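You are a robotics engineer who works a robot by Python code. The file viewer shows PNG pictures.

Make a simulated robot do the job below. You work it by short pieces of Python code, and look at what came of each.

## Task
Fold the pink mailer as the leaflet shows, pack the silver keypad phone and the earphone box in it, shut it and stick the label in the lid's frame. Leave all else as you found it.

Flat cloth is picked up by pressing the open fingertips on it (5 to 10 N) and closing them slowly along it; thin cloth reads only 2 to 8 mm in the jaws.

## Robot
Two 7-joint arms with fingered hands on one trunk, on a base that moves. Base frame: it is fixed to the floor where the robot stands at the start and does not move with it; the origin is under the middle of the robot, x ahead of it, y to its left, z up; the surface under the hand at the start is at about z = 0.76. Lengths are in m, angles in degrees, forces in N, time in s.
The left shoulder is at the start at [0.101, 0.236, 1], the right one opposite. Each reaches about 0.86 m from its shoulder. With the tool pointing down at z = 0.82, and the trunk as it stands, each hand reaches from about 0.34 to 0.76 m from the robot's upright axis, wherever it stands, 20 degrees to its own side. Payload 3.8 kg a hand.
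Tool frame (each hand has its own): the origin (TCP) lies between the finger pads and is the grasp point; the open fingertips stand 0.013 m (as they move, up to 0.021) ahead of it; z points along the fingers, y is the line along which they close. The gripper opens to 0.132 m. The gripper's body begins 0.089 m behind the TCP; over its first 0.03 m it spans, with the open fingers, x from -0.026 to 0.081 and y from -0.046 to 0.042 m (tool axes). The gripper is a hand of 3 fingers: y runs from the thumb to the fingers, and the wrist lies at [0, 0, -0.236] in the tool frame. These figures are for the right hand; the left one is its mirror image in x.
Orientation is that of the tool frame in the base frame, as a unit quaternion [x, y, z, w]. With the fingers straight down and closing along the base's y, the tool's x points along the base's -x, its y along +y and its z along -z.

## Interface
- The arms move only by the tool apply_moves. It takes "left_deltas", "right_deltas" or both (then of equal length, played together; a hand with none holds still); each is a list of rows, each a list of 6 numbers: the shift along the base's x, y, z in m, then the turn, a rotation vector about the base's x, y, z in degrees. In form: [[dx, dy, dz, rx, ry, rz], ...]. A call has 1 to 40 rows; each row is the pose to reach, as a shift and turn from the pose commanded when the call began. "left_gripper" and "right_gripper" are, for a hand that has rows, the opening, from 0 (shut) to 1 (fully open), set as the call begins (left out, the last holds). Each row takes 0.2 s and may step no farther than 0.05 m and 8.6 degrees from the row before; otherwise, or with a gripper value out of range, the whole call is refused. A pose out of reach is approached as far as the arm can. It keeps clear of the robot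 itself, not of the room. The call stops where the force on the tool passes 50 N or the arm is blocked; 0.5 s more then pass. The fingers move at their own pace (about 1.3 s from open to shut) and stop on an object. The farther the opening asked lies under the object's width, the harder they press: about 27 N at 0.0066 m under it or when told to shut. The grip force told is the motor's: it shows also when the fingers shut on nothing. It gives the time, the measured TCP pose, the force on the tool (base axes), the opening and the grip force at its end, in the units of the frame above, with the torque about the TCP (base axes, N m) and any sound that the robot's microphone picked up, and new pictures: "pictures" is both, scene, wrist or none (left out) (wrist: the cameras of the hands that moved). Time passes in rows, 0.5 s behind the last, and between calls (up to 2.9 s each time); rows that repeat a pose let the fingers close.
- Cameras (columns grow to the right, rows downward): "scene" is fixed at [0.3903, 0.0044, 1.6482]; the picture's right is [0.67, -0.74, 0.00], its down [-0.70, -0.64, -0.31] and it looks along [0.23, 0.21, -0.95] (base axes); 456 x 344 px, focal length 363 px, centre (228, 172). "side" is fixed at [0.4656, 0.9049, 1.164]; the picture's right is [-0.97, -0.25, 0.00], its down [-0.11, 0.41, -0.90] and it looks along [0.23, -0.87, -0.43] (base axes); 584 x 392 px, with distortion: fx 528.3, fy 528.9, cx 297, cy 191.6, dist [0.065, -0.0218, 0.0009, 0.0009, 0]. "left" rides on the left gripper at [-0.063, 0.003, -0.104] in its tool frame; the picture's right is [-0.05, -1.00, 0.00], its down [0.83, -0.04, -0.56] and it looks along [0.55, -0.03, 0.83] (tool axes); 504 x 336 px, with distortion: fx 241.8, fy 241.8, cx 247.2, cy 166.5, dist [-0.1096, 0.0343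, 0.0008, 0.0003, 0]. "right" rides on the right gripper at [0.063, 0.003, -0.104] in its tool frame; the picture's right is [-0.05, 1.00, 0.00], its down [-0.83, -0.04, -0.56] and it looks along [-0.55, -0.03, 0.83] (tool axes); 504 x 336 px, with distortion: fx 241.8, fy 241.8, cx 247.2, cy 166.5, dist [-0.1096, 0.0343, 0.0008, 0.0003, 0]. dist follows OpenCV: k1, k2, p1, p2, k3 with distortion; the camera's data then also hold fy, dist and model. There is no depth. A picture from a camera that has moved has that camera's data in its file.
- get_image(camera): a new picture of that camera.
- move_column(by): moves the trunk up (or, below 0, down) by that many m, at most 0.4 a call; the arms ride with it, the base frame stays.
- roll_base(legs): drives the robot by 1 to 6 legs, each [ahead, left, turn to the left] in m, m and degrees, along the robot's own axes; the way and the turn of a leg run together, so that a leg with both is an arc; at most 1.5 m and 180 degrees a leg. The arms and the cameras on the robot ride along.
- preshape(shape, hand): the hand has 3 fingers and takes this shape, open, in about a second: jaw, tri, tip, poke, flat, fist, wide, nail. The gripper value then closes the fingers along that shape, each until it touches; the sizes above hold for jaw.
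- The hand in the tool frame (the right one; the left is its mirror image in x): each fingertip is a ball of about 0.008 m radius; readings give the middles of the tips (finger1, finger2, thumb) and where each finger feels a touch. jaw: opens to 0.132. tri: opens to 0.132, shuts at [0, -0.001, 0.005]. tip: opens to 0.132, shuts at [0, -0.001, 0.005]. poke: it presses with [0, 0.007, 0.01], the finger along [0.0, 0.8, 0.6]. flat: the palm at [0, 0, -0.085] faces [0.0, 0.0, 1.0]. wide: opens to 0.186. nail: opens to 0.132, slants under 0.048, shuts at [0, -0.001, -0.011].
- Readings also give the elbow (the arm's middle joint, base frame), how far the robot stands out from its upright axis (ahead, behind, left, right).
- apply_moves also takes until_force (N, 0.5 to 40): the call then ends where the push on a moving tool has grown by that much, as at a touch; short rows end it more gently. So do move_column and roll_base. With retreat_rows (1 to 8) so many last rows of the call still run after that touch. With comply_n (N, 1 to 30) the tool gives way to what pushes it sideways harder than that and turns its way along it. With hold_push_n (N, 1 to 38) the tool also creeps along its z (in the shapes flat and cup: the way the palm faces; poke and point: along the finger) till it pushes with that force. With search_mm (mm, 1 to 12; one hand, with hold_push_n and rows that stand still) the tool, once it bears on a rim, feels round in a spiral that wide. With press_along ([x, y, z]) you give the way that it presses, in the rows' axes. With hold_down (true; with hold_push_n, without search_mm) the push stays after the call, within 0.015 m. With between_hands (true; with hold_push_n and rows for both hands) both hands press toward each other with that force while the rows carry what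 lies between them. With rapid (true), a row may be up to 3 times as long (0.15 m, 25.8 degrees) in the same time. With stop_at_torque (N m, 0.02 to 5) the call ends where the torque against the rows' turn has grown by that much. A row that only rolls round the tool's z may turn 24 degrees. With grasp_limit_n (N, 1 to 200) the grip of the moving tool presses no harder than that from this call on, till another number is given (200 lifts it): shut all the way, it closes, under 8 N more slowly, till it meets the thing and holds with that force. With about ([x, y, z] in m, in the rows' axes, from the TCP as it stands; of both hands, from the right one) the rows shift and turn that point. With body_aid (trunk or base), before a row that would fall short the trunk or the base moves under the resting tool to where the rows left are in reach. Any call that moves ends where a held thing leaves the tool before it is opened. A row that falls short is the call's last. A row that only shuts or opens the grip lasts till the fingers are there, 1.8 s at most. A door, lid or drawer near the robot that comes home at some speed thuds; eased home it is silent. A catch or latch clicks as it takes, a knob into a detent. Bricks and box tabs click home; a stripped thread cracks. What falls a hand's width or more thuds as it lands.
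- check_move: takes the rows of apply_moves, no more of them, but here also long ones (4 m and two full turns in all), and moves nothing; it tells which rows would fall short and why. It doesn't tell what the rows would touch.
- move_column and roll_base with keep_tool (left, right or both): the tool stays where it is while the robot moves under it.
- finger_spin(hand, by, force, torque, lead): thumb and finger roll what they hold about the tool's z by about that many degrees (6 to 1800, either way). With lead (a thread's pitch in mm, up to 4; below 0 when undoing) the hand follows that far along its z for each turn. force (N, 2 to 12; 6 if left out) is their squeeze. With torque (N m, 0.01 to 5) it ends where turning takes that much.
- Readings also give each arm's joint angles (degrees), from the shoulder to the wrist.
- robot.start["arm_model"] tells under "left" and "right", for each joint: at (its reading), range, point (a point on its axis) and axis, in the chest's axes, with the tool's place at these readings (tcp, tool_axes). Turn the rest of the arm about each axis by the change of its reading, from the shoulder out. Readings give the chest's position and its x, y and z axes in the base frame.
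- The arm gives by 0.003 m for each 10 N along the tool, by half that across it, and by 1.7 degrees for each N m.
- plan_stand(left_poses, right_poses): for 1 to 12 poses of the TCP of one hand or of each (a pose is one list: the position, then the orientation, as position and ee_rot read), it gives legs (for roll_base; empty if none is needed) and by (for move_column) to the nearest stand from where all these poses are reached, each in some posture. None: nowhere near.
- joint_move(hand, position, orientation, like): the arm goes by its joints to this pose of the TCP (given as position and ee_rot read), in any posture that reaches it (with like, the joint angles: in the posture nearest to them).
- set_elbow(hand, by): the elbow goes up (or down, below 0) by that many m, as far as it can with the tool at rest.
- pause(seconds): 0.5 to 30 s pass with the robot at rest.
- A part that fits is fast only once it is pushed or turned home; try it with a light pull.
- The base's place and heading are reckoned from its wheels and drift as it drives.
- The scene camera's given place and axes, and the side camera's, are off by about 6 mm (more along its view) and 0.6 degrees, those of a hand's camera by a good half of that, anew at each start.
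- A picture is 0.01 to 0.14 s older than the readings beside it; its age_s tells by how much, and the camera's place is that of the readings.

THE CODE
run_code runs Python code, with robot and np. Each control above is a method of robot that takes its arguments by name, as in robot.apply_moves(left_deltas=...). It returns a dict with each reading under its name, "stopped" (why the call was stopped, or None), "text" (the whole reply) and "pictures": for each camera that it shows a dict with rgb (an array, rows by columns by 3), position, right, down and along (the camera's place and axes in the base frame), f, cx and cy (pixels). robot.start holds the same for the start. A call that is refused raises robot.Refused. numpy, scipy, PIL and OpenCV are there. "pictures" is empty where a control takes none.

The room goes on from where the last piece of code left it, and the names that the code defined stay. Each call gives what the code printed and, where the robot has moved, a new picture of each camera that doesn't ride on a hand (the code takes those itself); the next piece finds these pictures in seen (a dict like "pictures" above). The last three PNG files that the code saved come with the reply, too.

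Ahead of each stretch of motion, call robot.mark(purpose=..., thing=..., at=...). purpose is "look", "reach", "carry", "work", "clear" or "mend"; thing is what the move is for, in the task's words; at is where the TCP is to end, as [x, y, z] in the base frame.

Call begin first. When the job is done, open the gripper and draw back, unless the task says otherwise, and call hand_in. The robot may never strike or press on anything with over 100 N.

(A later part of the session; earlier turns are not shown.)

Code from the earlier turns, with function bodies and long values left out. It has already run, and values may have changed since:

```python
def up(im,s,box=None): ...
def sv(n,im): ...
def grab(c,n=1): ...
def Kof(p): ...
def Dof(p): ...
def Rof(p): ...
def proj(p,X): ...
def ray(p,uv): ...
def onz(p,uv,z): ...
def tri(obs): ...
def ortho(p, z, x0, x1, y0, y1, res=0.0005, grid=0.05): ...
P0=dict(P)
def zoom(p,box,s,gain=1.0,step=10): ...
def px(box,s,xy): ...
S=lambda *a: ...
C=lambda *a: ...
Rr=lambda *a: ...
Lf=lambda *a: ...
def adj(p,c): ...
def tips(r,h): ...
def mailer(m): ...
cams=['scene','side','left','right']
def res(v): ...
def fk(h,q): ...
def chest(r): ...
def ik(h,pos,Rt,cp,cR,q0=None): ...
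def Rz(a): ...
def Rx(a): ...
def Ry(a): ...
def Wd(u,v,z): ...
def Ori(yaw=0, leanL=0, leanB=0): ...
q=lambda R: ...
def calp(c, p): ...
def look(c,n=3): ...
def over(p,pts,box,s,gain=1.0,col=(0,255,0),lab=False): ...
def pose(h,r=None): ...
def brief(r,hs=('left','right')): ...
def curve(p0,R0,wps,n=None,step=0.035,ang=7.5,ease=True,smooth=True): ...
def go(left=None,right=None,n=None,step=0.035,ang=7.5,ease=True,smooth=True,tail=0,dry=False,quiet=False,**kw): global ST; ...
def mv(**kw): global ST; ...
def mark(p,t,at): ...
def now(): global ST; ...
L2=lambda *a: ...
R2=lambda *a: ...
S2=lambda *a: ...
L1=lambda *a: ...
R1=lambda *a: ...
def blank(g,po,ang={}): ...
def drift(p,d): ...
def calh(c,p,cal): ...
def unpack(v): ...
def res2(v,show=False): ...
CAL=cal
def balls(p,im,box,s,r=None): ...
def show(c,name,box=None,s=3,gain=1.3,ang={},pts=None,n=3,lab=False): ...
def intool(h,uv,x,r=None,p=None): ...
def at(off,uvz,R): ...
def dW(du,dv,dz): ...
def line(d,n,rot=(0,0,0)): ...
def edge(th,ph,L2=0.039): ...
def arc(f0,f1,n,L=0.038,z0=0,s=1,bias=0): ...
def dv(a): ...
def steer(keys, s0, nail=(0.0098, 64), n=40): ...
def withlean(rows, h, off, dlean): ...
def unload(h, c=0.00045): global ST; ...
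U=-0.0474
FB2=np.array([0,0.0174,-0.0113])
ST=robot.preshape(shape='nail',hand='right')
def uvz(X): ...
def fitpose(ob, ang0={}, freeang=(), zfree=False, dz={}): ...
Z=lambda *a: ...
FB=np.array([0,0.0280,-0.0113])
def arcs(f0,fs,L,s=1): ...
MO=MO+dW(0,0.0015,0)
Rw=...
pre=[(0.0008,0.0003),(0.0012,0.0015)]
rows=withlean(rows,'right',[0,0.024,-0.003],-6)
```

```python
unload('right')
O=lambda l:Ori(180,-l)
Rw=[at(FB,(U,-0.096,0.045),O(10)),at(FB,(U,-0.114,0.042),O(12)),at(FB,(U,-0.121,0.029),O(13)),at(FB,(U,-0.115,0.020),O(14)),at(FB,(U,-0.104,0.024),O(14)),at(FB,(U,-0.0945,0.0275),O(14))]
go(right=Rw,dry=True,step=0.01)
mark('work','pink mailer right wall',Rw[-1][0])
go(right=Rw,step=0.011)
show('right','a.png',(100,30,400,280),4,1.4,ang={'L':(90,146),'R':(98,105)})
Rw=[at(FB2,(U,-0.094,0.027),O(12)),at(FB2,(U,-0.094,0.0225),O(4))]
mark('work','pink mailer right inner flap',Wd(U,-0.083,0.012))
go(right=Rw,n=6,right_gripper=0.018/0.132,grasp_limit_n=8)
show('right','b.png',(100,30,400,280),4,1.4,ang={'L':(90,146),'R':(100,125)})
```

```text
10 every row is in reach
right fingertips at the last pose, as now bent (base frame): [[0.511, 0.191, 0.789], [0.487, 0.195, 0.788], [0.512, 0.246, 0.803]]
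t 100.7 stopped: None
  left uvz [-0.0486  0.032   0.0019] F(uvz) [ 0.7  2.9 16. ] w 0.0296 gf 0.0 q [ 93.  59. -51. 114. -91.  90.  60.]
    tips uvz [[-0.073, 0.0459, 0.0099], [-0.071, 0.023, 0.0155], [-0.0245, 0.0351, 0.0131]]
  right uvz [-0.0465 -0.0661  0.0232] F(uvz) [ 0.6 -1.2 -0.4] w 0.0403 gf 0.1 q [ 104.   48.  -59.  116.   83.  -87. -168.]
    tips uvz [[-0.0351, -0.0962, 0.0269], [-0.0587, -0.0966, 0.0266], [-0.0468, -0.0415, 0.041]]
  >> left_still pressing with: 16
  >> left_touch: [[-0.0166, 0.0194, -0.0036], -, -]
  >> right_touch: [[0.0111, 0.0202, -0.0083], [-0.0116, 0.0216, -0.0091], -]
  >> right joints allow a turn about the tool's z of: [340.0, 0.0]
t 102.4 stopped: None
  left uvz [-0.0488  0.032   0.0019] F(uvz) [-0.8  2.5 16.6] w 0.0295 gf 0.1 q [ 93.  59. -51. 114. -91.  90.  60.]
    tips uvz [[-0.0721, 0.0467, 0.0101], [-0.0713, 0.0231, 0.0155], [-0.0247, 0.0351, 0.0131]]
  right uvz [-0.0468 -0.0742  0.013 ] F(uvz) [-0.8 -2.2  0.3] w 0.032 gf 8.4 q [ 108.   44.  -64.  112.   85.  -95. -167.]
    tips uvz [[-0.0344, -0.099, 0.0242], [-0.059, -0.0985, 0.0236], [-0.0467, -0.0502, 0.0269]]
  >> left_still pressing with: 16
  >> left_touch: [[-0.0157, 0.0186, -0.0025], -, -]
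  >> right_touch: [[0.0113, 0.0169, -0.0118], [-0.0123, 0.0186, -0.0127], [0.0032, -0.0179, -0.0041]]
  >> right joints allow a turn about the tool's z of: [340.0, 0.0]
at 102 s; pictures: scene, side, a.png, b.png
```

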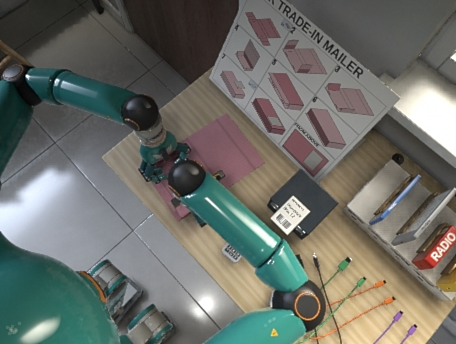

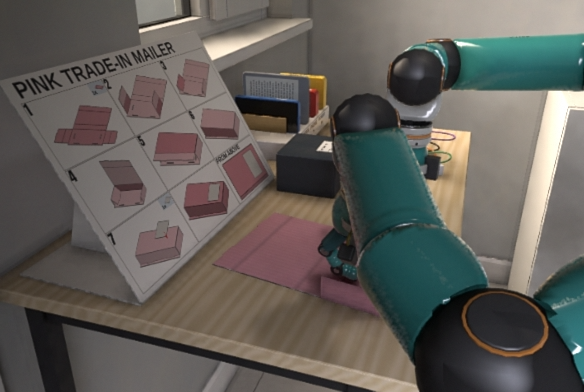

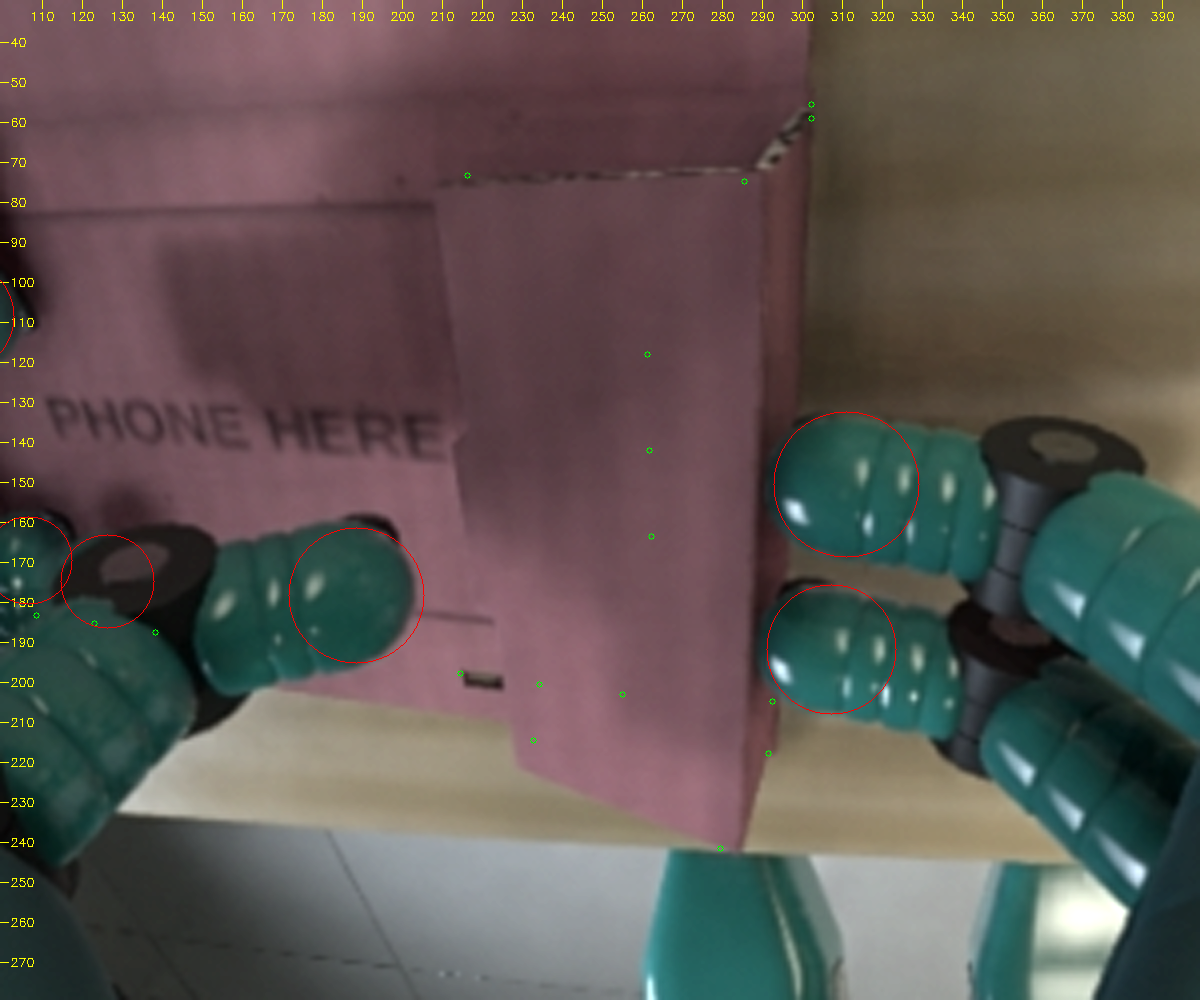

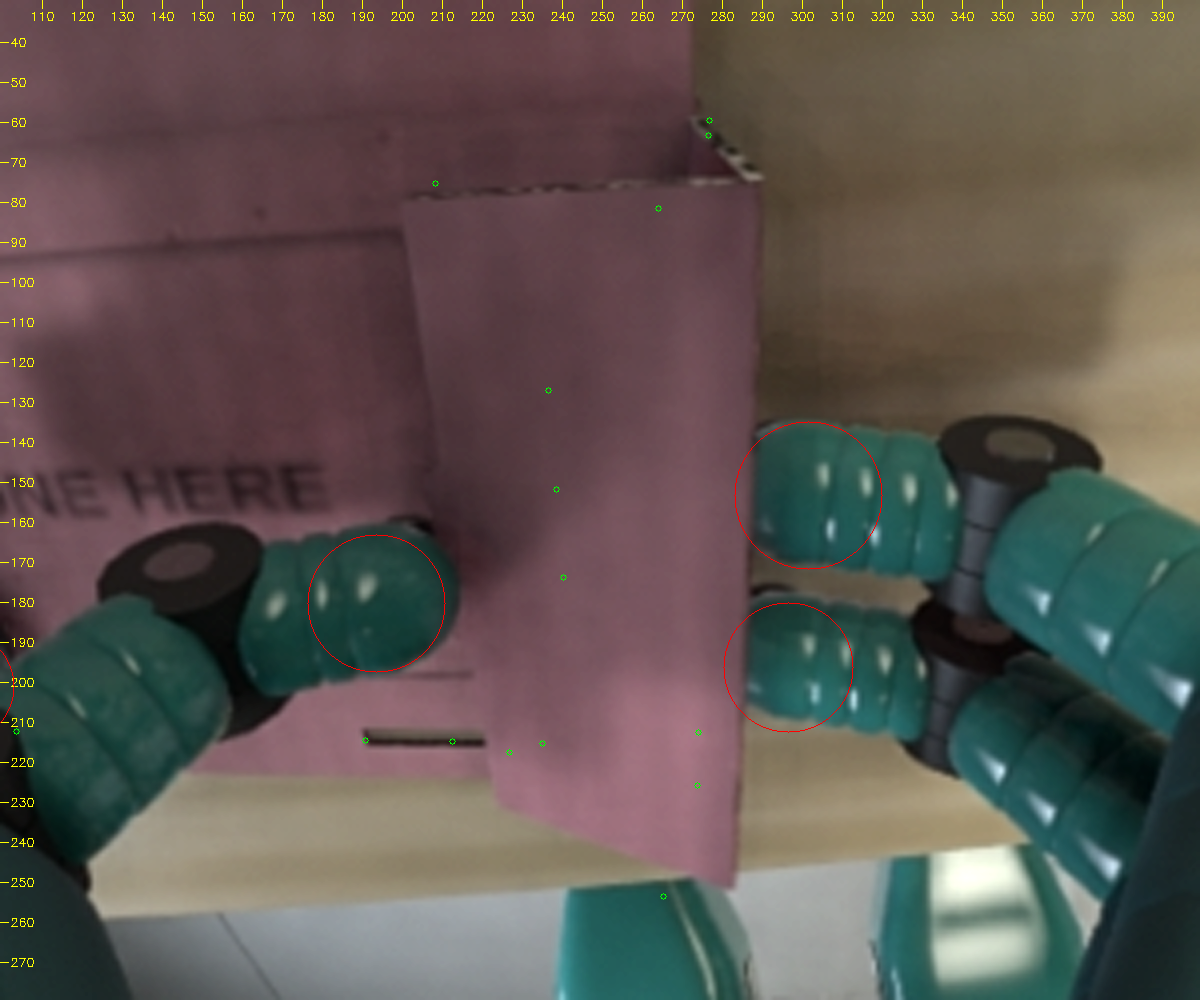

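```python
show('right','b.png',(100,30,400,280),4,1.4,ang={'L':(90,146),'R':(100,125)})
show('left','a.png',(150,180,350,336),6,1.5,ang={'L':(90,146),'R':(100,125)})
```

```text
at 102 s; pictures: b.png, a.png
```

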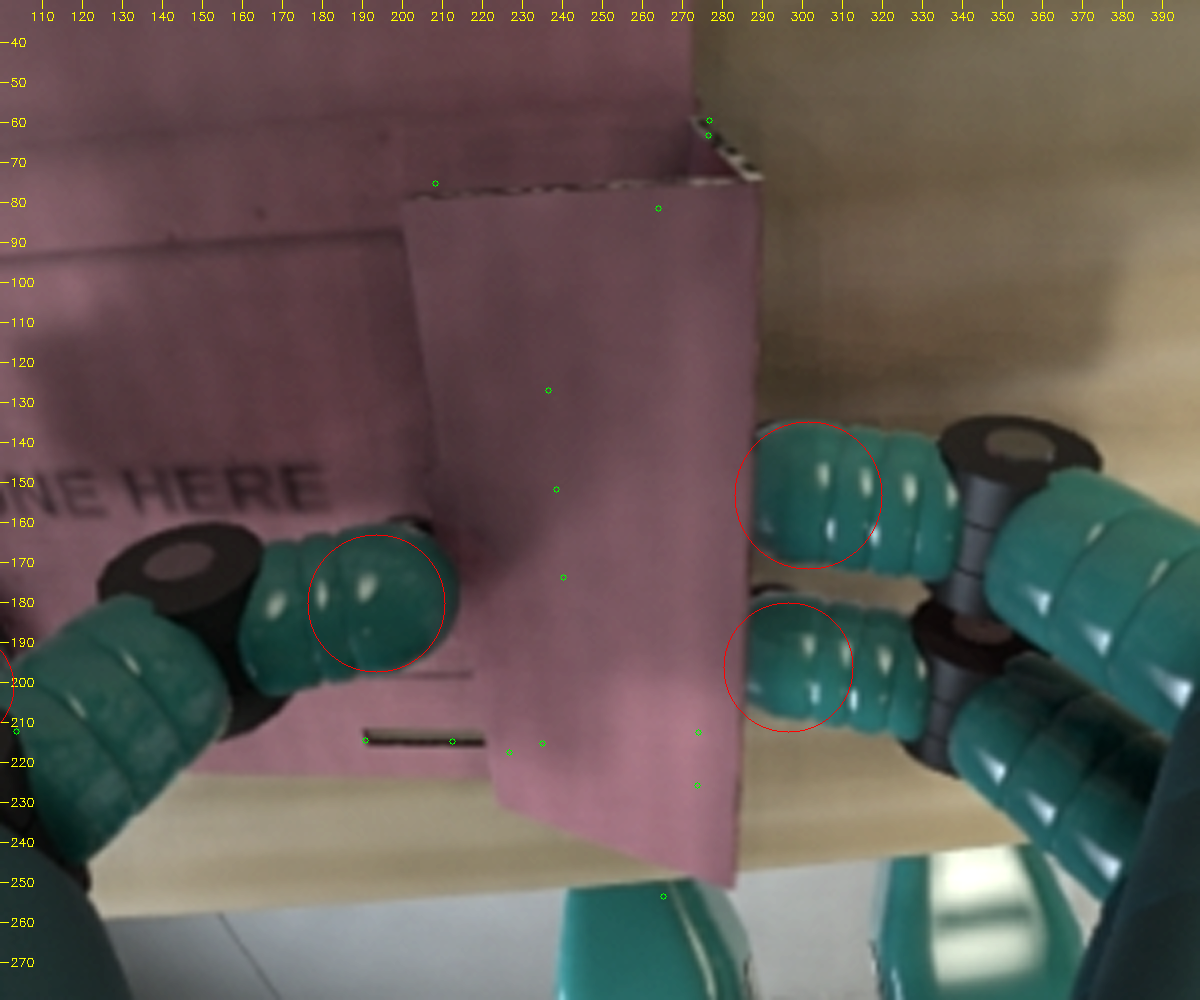

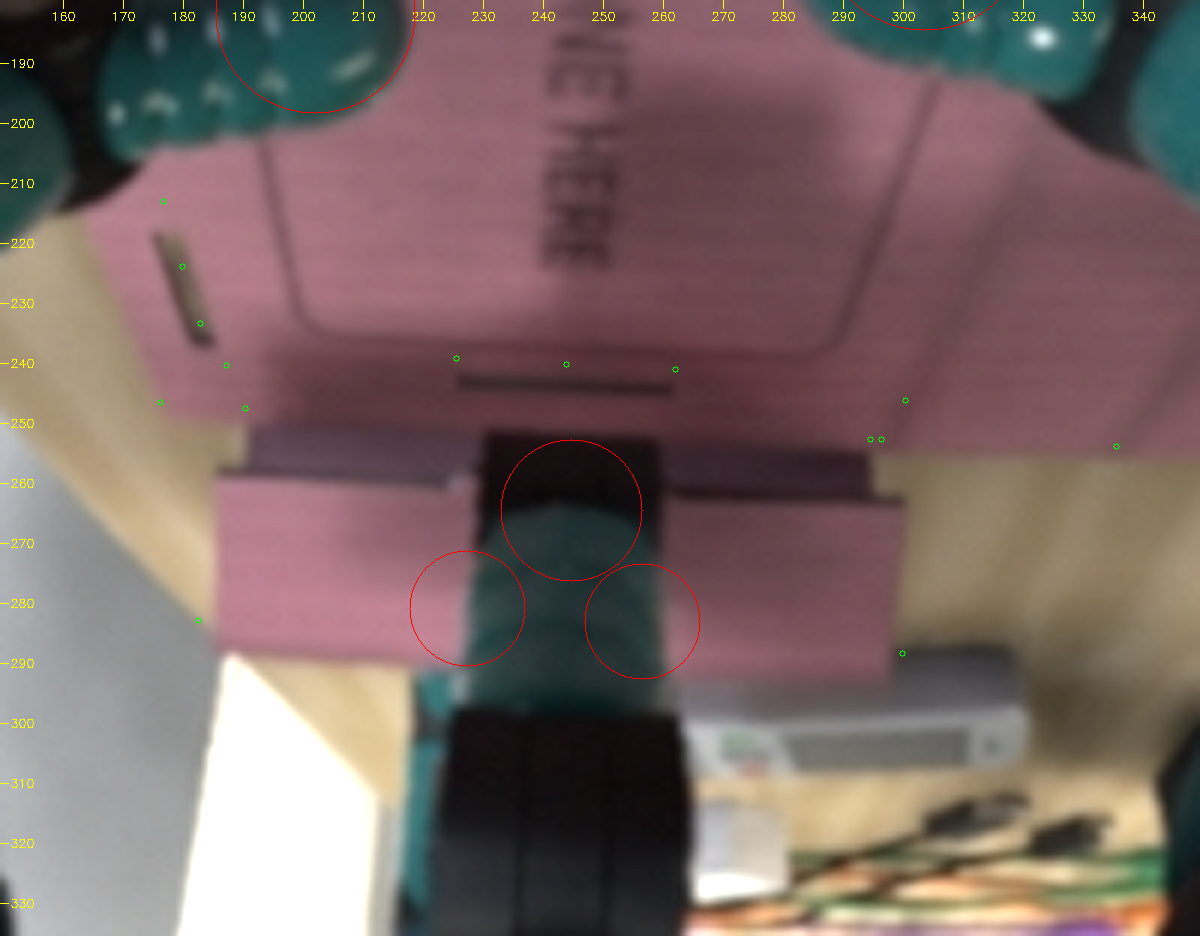

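```python
Rw=[at(FB,(U,-0.098,0.028),O(12)),at(FB,(U,-0.0915,0.029),O(17))]
mark('mend','pink mailer right inner flap',Rw[-1][0])
go(right=Rw,n=5,right_gripper=0.04/0.132,quiet=True)
pR,RR=pose('right')
Rw=[(pR+dW(0,-0.003,0),RR),at(FB2,(U,-0.092,0.0275),O(15))]
go(right=Rw,n=5,right_gripper=0.018/0.132,grasp_limit_n=8)
show('right','b.png',(100,30,400,280),4,1.4,ang={'L':(90,146),'R':(103,110)})
```

```text
t 105.4 stopped: None
  left uvz [-0.0489  0.0319  0.0019] F(uvz) [ 0.1  2.5 16.7] w 0.0295 gf 0.0 q [ 93.  59. -51. 114. -91.  90.  60.]
    tips uvz [[-0.0722, 0.0466, 0.0101], [-0.0713, 0.0229, 0.0155], [-0.0247, 0.035, 0.0131]]
  right uvz [-0.0477 -0.0726  0.0216] F(uvz) [ 0.4 -0.6  0.1] w 0.0279 gf 7.9 q [ 102.   50.  -59.  119.   82.  -86. -167.]
    tips uvz [[-0.0363, -0.0951, 0.0273], [-0.0601, -0.0961, 0.0277], [-0.0476, -0.0579, 0.0411]]
  >> left_still pressing with: 16
  >> left_touch: [[-0.016, 0.0177, -0.0035], -, -]
  >> right_touch: [[0.0113, 0.0146, -0.0085], [-0.0135, 0.0148, -0.008], -]
  >> right joints allow a turn about the tool's z of: [340.0, 0.0]
at 106 s; pictures: scene, side, b.png
```

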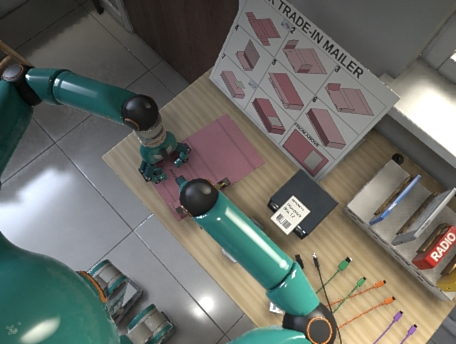

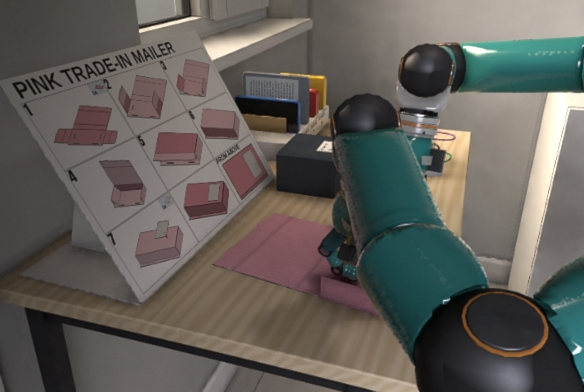

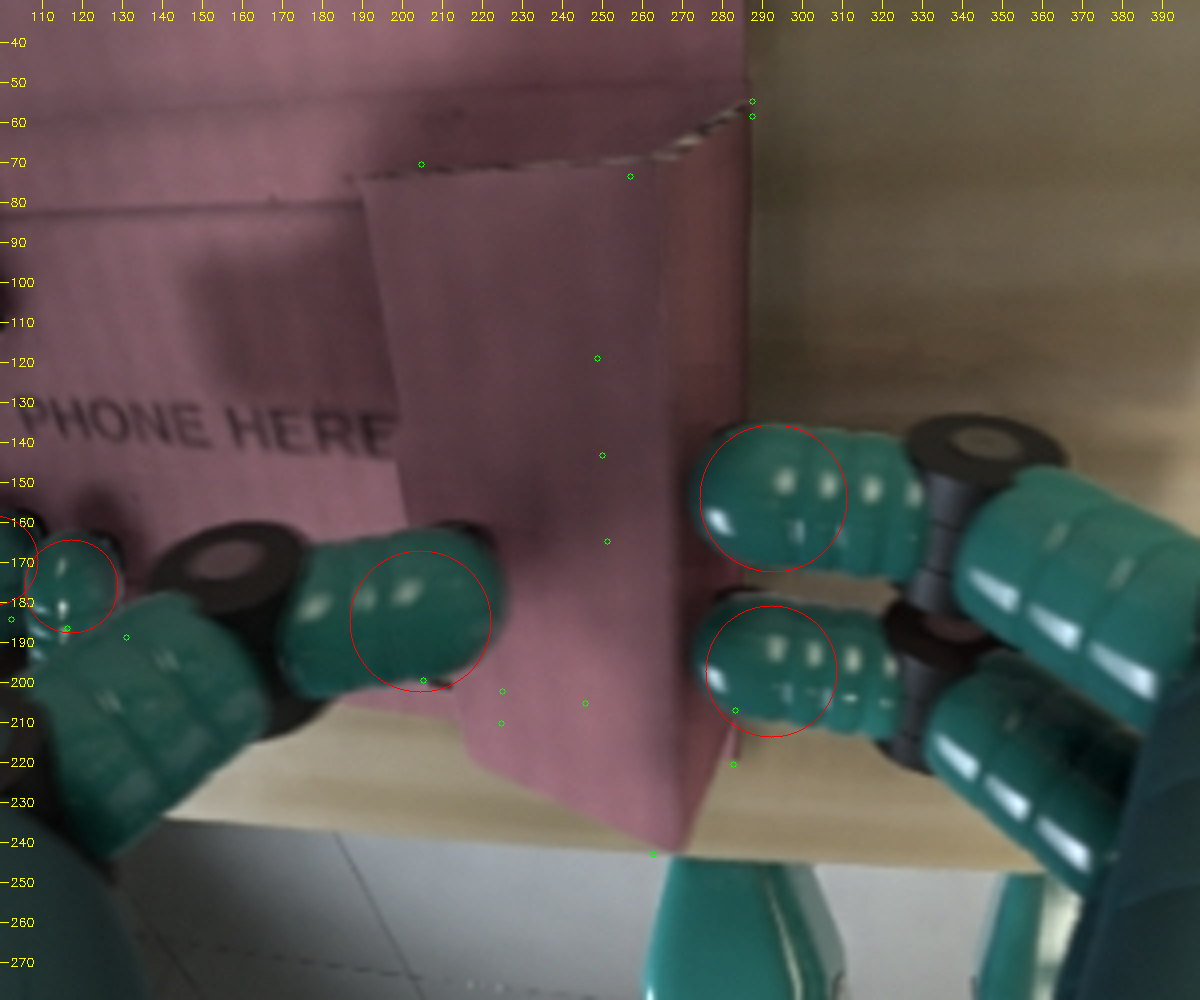

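```python
mark('work','pink mailer right inner flap',Wd(U,-0.083,0.012))
go(right=[at(FB2,(U,-0.093,0.0225),O(4))],n=5)
rows=[[float(x) for x in dW(0,-v,z)]+[0,0,0] for v,z in [(0.001,0),(0.002,0),(0.003,-0.0005),(0.004,-0.001),(0.005,-0.001),(0.006,-0.001),(0.007,-0.001),(0.008,-0.001),(0.009,-0.001),(0.009,-0.001)]]
mv(right_deltas=rows,right_gripper=0.0,grasp_limit_n=6)
show('right','b.png',(100,30,400,280),4,1.4,ang={'L':(90,146),'R':(90,146)})
show('left','a.png',(150,180,350,336),6,1.5,ang={'L':(90,146),'R':(90,146)})
```

```text
t 107.4 stopped: None
  left uvz [-0.0487  0.0318  0.0018] F(uvz) [-0.3  3.8 15.8] w 0.03 gf 0.1 q [ 93.  59. -51. 114. -91.  90.  60.]
    tips uvz [[-0.0727, 0.0457, 0.0095], [-0.0711, 0.0229, 0.0154], [-0.0245, 0.0349, 0.013]]
  right uvz [-0.0471 -0.0739  0.0126] F(uvz) [-0.2 -0.5  1.3] w 0.0184 gf 0.1 q [ 107.   44.  -63.  111.   85.  -95. -167.]
    tips uvz [[-0.0344, -0.0911, 0.0223], [-0.059, -0.0916, 0.0226], [-0.047, -0.056, 0.0258]]
  >> left_still pressing with: 16
  >> left_touch: [[-0.0164, 0.0189, -0.0031], -, -]
  >> right_touch: [-, [-0.0128, 0.0111, -0.0046], -]
  >> right joints allow a turn about the tool's z of: [340.0, 0.0]
t 109.7 stopped: None
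  left uvz [-0.049   0.0319  0.0019] F(uvz) [-1.1  2.4 16.4] w 0.0299 gf 0.1 q [ 93.  59. -51. 114. -91.  90.  60.]
    tips uvz [[-0.0725, 0.0454, 0.0099], [-0.0714, 0.0229, 0.0155], [-0.0249, 0.035, 0.0131]]
  right uvz [-0.0481 -0.0832  0.0121] F(uvz) [-0.6  0.1  3.2] w 0.0116 gf 4.7 q [ 107.   45.  -63.  113.   85.  -94. -167.]
    tips uvz [[-0.0364, -0.0973, 0.0217], [-0.0597, -0.097, 0.0237], [-0.0485, -0.0707, 0.0265]]
  >> left_still pressing with: 16
  >> left_touch: [[-0.0158, 0.018, -0.0026], -, -]
  >> right_touch: [[0.0103, 0.0064, -0.0114], [-0.0104, 0.006, -0.0099], [0.002, -0.0088, -0.0055]]
  >> right joints allow a turn about the tool's z of: [340.0, 0.0]
at 110 s; pictures: scene, side, b.png, a.png
```

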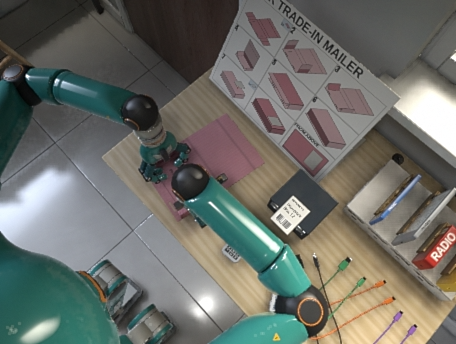

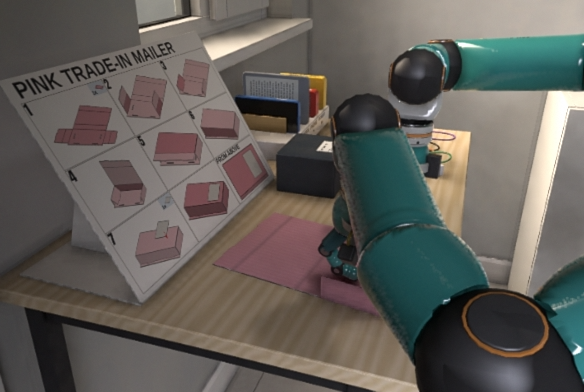

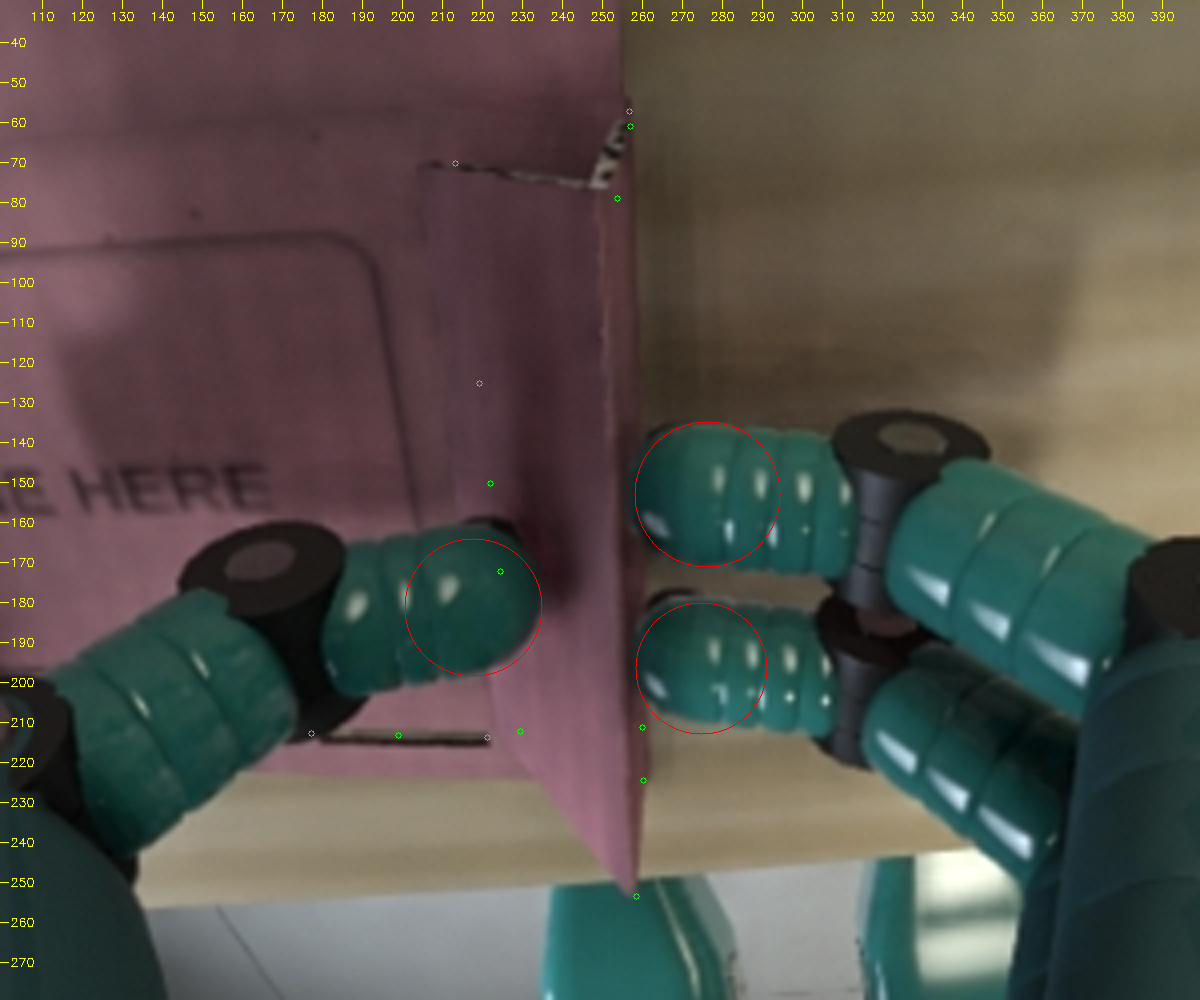

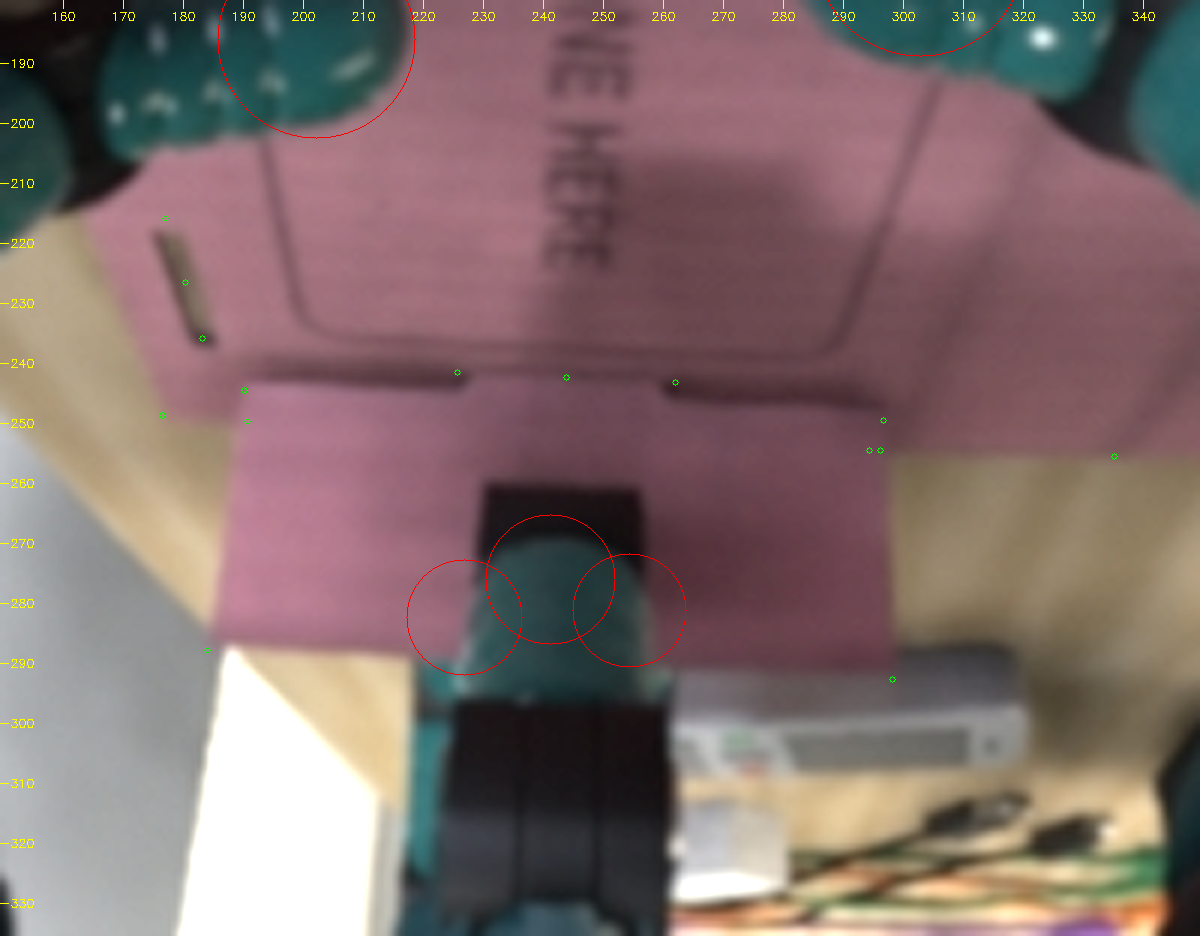

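```python
mv(right_deltas=line(dW(0,-0.0025,-0.0005),4)+[line(dW(0,-0.0025,-0.0005),1)[0]])
show('right','b.png',(100,30,400,280),4,1.4,ang={'L':(90,146),'R':(90,146)})
show('left','a.png',(150,180,350,336),6,1.5,ang={'L':(90,146),'R':(90,146)})
```

```text
t 110.8 stopped: None
  left uvz [-0.049   0.0319  0.0019] F(uvz) [-0.4  2.6 16.4] w 0.0299 gf 0.1 q [ 93.  59. -51. 114. -91.  90.  60.]
    tips uvz [[-0.0725, 0.0454, 0.0099], [-0.0714, 0.0229, 0.0155], [-0.0249, 0.035, 0.0131]]
  right uvz [-0.0481 -0.0844  0.0105] F(uvz) [-0.2  2.2  2.9] w 0.01 gf 5.3 q [ 106.   46.  -63.  113.   85.  -94. -167.]
    tips uvz [[-0.0361, -0.0972, 0.0222], [-0.0605, -0.0971, 0.0221], [-0.0482, -0.0726, 0.0246]]
  >> left_still pressing with: 16
  >> left_touch: [[-0.0168, 0.0182, -0.0033], -, -]
  >> right_touch: [[0.0114, 0.005, -0.0101], [-0.0119, 0.0049, -0.0112], [0.0019, -0.0065, -0.0041]]
  >> right joints allow a turn about the tool's z of: [340.0, 0.0]
  >> heard: click
at 111 s; pictures: scene, side, b.png, a.png
```

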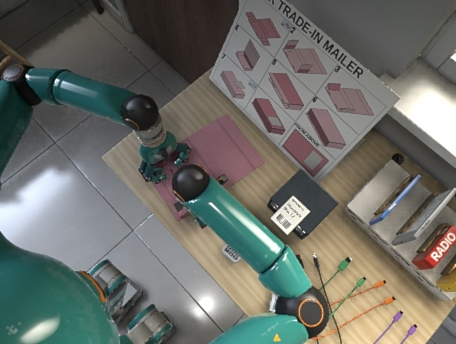

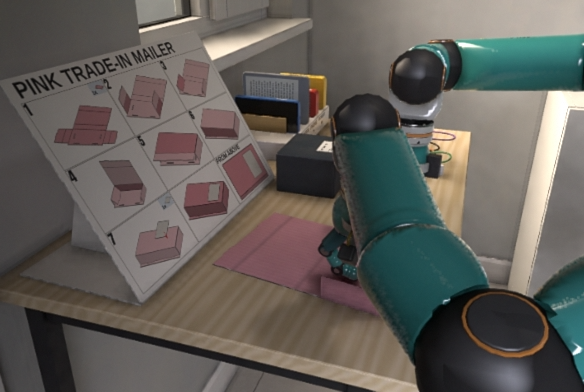

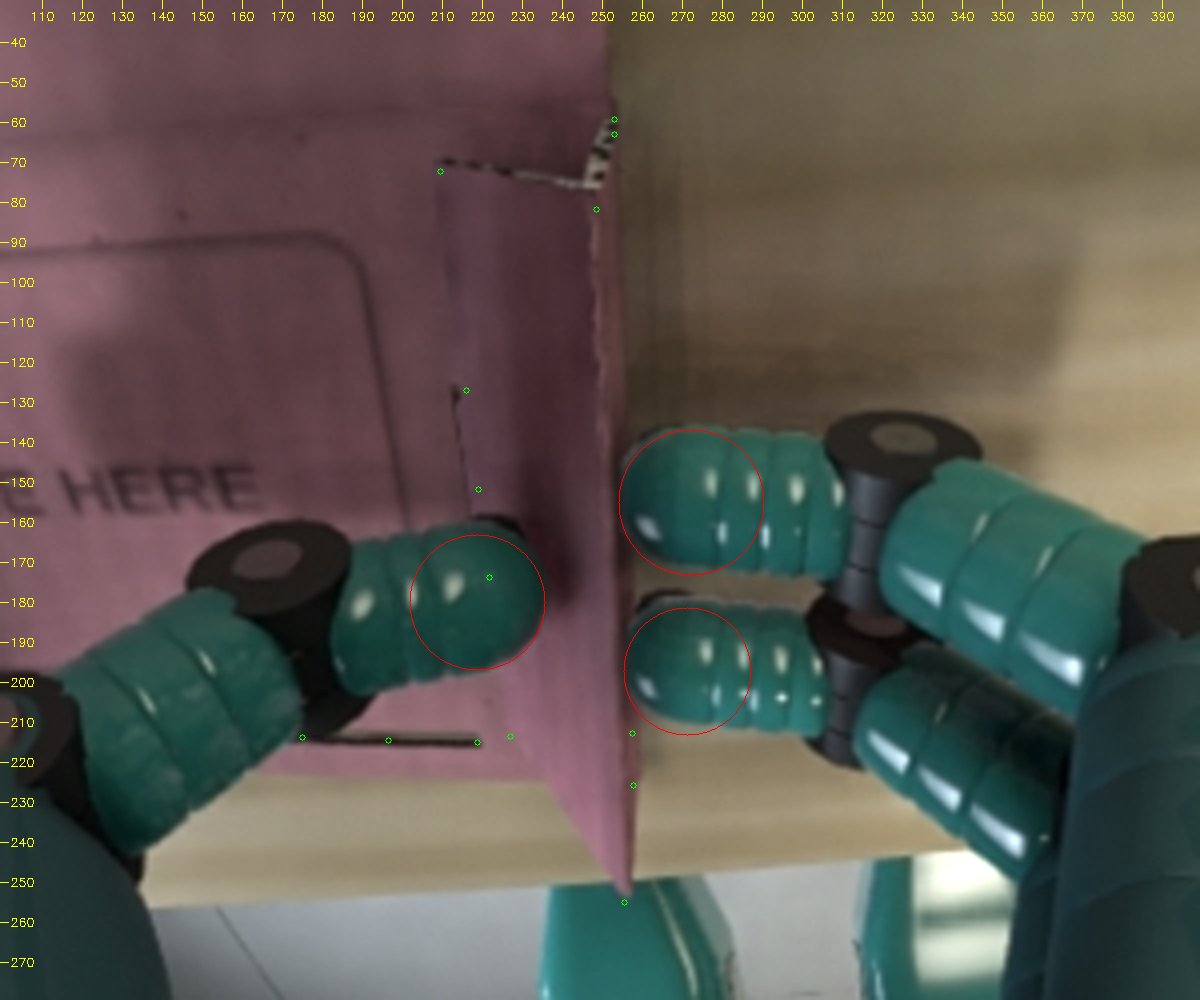

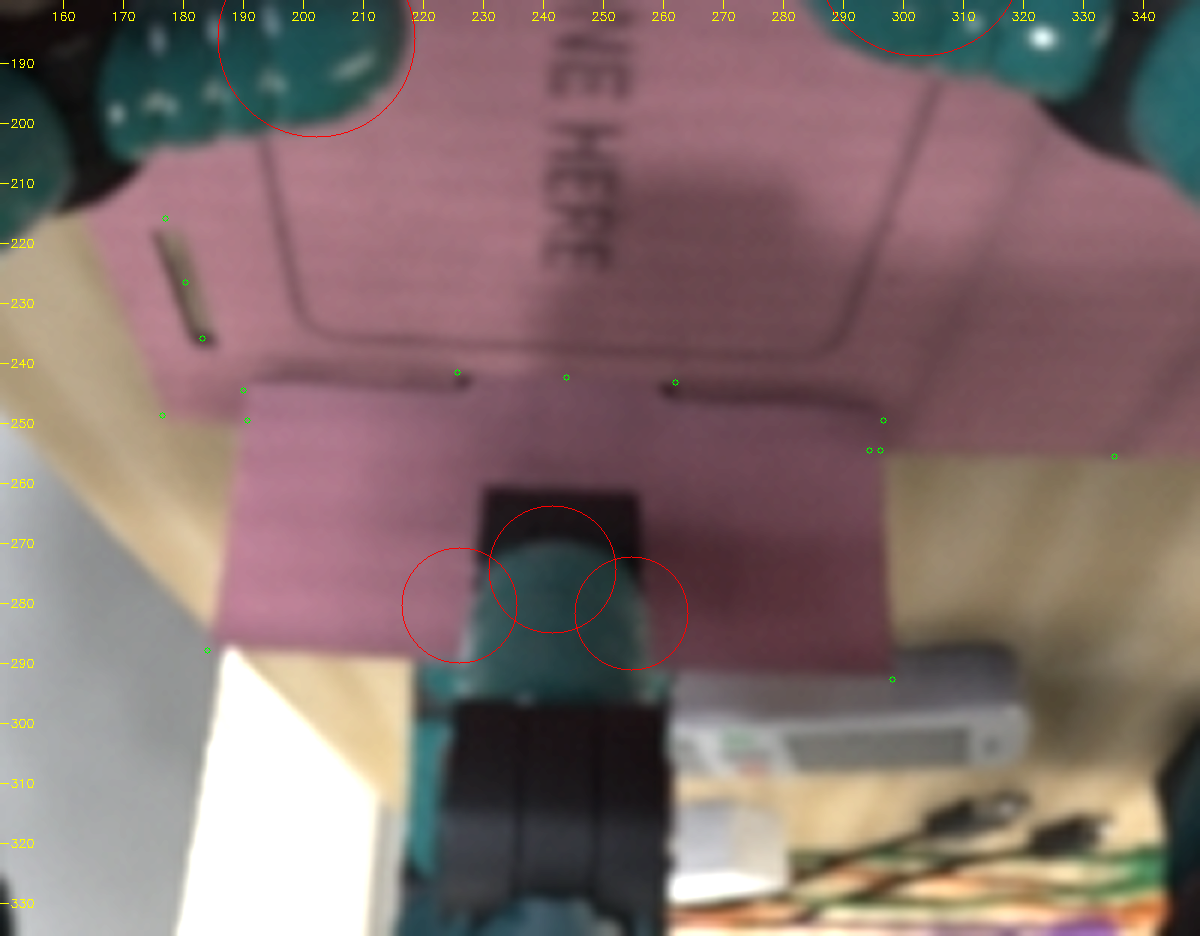

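```python
c0={c:calh(c,P0[c],CAL[c]) for c in cams}
t3=lambda xy:np.array(xy)/3-1/3
LF={}
for n,a,b in [('botL',(420,908),(628,235)),('botR',(822,535),(947,548)),('topR',(590,92),(1200,293))]:
    LF[n],e=tri([(c0['side'],t3(a)),(c0['scene'],t3(b))]); print(n,LF[n],e,uvz(LF[n]))
nL=np.cross(LF['botR']-LF['botL'],LF['topR']-LF['botL']); nL/=np.linalg.norm(nL); nL*=np.sign(nL[2]); print(nL)
for nm,X in [('ball',Wd(.174,.01,.008)),('DIP',Wd(.193,.01,.016)),('PIP',Wd(.206,.01,.048)),('DIP2',Wd(.193,-.012,.016))]: print(nm,X,(X-LF['botL'])@nL)
cp,cR=chest(ST)
for yaw in (-90,-80):
  for u in (0.174,0.15):
    p,R=at(FB,(u,0.01,0.009),Ori(yaw,0,-2.5)); print(yaw,u,p,ik('left',p,R,cp,cR,[110,45,-70,70,-80,92,-130]))
print('table edge',onz(c0['side'],[t3((1335,1170)),t3((1412,395))],0.7597), Wd(-0.1056,-0.089,0),Wd(-0.1056,0.089,0))
```

```text
botL [0.7951 0.4332 0.7644] [array([0.7, 0.3]), array([ 0.1, -0.3])] [[0.1868 0.2068 0.0033]]
botR [0.751  0.02   0.7627] [array([-0.8, -0.3]), array([-0.4,  0.5])] [[ 0.2379 -0.2056  0.0016]]
topR [ 0.8963 -0.0002  1.0246] [array([-0.6, -0.4]), array([-0.3,  0.6])] [[ 0.3839 -0.1923  0.2634]]
[-0.8679  0.0906  0.4884]
ball [0.7379 0.2445 0.7692] 0.03488868743365765
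DIP [0.7564 0.2402 0.7772] 0.022346968141758773
PIP [0.769  0.2372 0.8092] 0.026722150113242527
DIP2 [0.7514 0.2188 0.7772] 0.024748323391847755
-90 0.174 [0.7102 0.251  0.7601] (array([ 124.,   28.,  -88.,   45.,  -78.,   86., -150.]), np.float64(0.0))
-90 0.15 [0.6868 0.2564 0.7601] (array([ 125.,   34.,  -89.,   58.,  -77.,   84., -143.]), np.float64(0.0))
-80 0.174 [0.7095 0.2461 0.7601] (array([ 125.,   27.,  -91.,   44.,  -75.,   85., -140.]), np.float64(0.0))
-80 0.15 [0.6861 0.2516 0.7601] (array([ 126.,   33.,  -92.,   57.,  -75.,   83., -133.]), np.float64(0.0))
table edge [[ 0.4312  0.4759  0.7597]
 [ 0.3788 -0.3721  0.7597]] [0.4431 0.2117 0.7612] [0.4836 0.385  0.7612]
at 111 s; pictures: none, as the robot has not moved
```

```python
unload('left',0.0003); unload('right')
pL,RL=pose('left'); pR,RR=pose('right')
FB=np.array([0,0.0284,-0.0113])
Lw=[(pL+[0,0,0.022],RL),(Wd(-0.02,0.035,0.050),Ori(60,8)),(Wd(0.07,0.025,0.055),Ori(-25,2)),at(FB,(0.168,0.012,0.040),Ori(-85,0,-2)),at(FB,(0.174,0.012,0.020),Ori(-90,0,-2.3))]
Rw=[(pR+[0,0,0.004],RR),(pR+[0,0,0.036],RR),(Wd(-0.06,-0.075,0.056),Ori(135,-12)),(Wd(-0.066,-0.035,0.045),Ori(95,-19)),at([0.012,0.0185,-0.0113],(-0.080,-0.040,0.0125),Ori(90,-20))]
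go(left=Lw,right=Rw,dry=True,ang=8.2,step=0.03)
mark('reach','pink mailer lid',Lw[-1][0])
go(left=Lw,right=Rw,ang=8.2,step=0.03,left_gripper=0.04/0.132,right_gripper=0.022/0.132,grasp_limit_n=20,quiet=True)
mark('work','pink mailer',Rw[-1][0]-[0,0,0.003])
mv(right_deltas=[[0]*6]*5,hold_push_n=15,press_along=[0,0,-1],hold_down=True)
AN={'L':(90,146),'R':(90,146)}
show('left','a.png',None,3,1.4,ang=AN); show('right','b.png',None,3,1.3,ang=AN)
```

```text
28 left hand would fall short: row 28 (row 28: joint 6, 7 at its end (1 is at the shoulder); short by 0.001 m and 25.0 degrees; another posture of the arm reaches the last pose; with body_aid the robot looks for a place from which the rows are in reach)
left fingertips at the last pose, as now bent (base frame): [[0.728, 0.236, 0.778], [0.734, 0.259, 0.778], [0.686, 0.259, 0.781]]
right fingertips at the last pose, as now bent (base frame): [[0.486, 0.252, 0.775], [0.491, 0.274, 0.784], [0.512, 0.257, 0.78]]
t 118.6 stopped: None
  left uvz [0.1425 0.0122 0.0063] F(uvz) [ 1.1 -0.8  0.3] w 0.0401 gf 0.1 q [ 117.   27.  -66.   47.  -98.   96. -148.]
    tips uvz [[0.1704, -0.0001, 0.0163], [0.1701, 0.0236, 0.0168], [0.1145, 0.012, 0.0188]]
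  right uvz [-0.0632 -0.0235  0.0009] F(uvz) [-2.6 -0.4 17.1] w 0.0221 gf 0.1 q [100.  43. -60. 116.  75. -82. -75.]
    tips uvz [[-0.081, -0.0392, 0.0095], [-0.0812, -0.016, 0.0154], [-0.0434, -0.0277, 0.0112]]
  >> left_mean force: [0.04, 0.02, 0.16]
  >> right_mean force: [-1.73, 1.02, 10.37]
  >> right_still pressing with: 15
  >> right_touch: [[0.016, 0.0174, -0.0058], -, -]
  >> right joints allow a turn about the tool's z of: [260.0, -100.0]
at 119 s; pictures: scene, side, a.png, b.png
```

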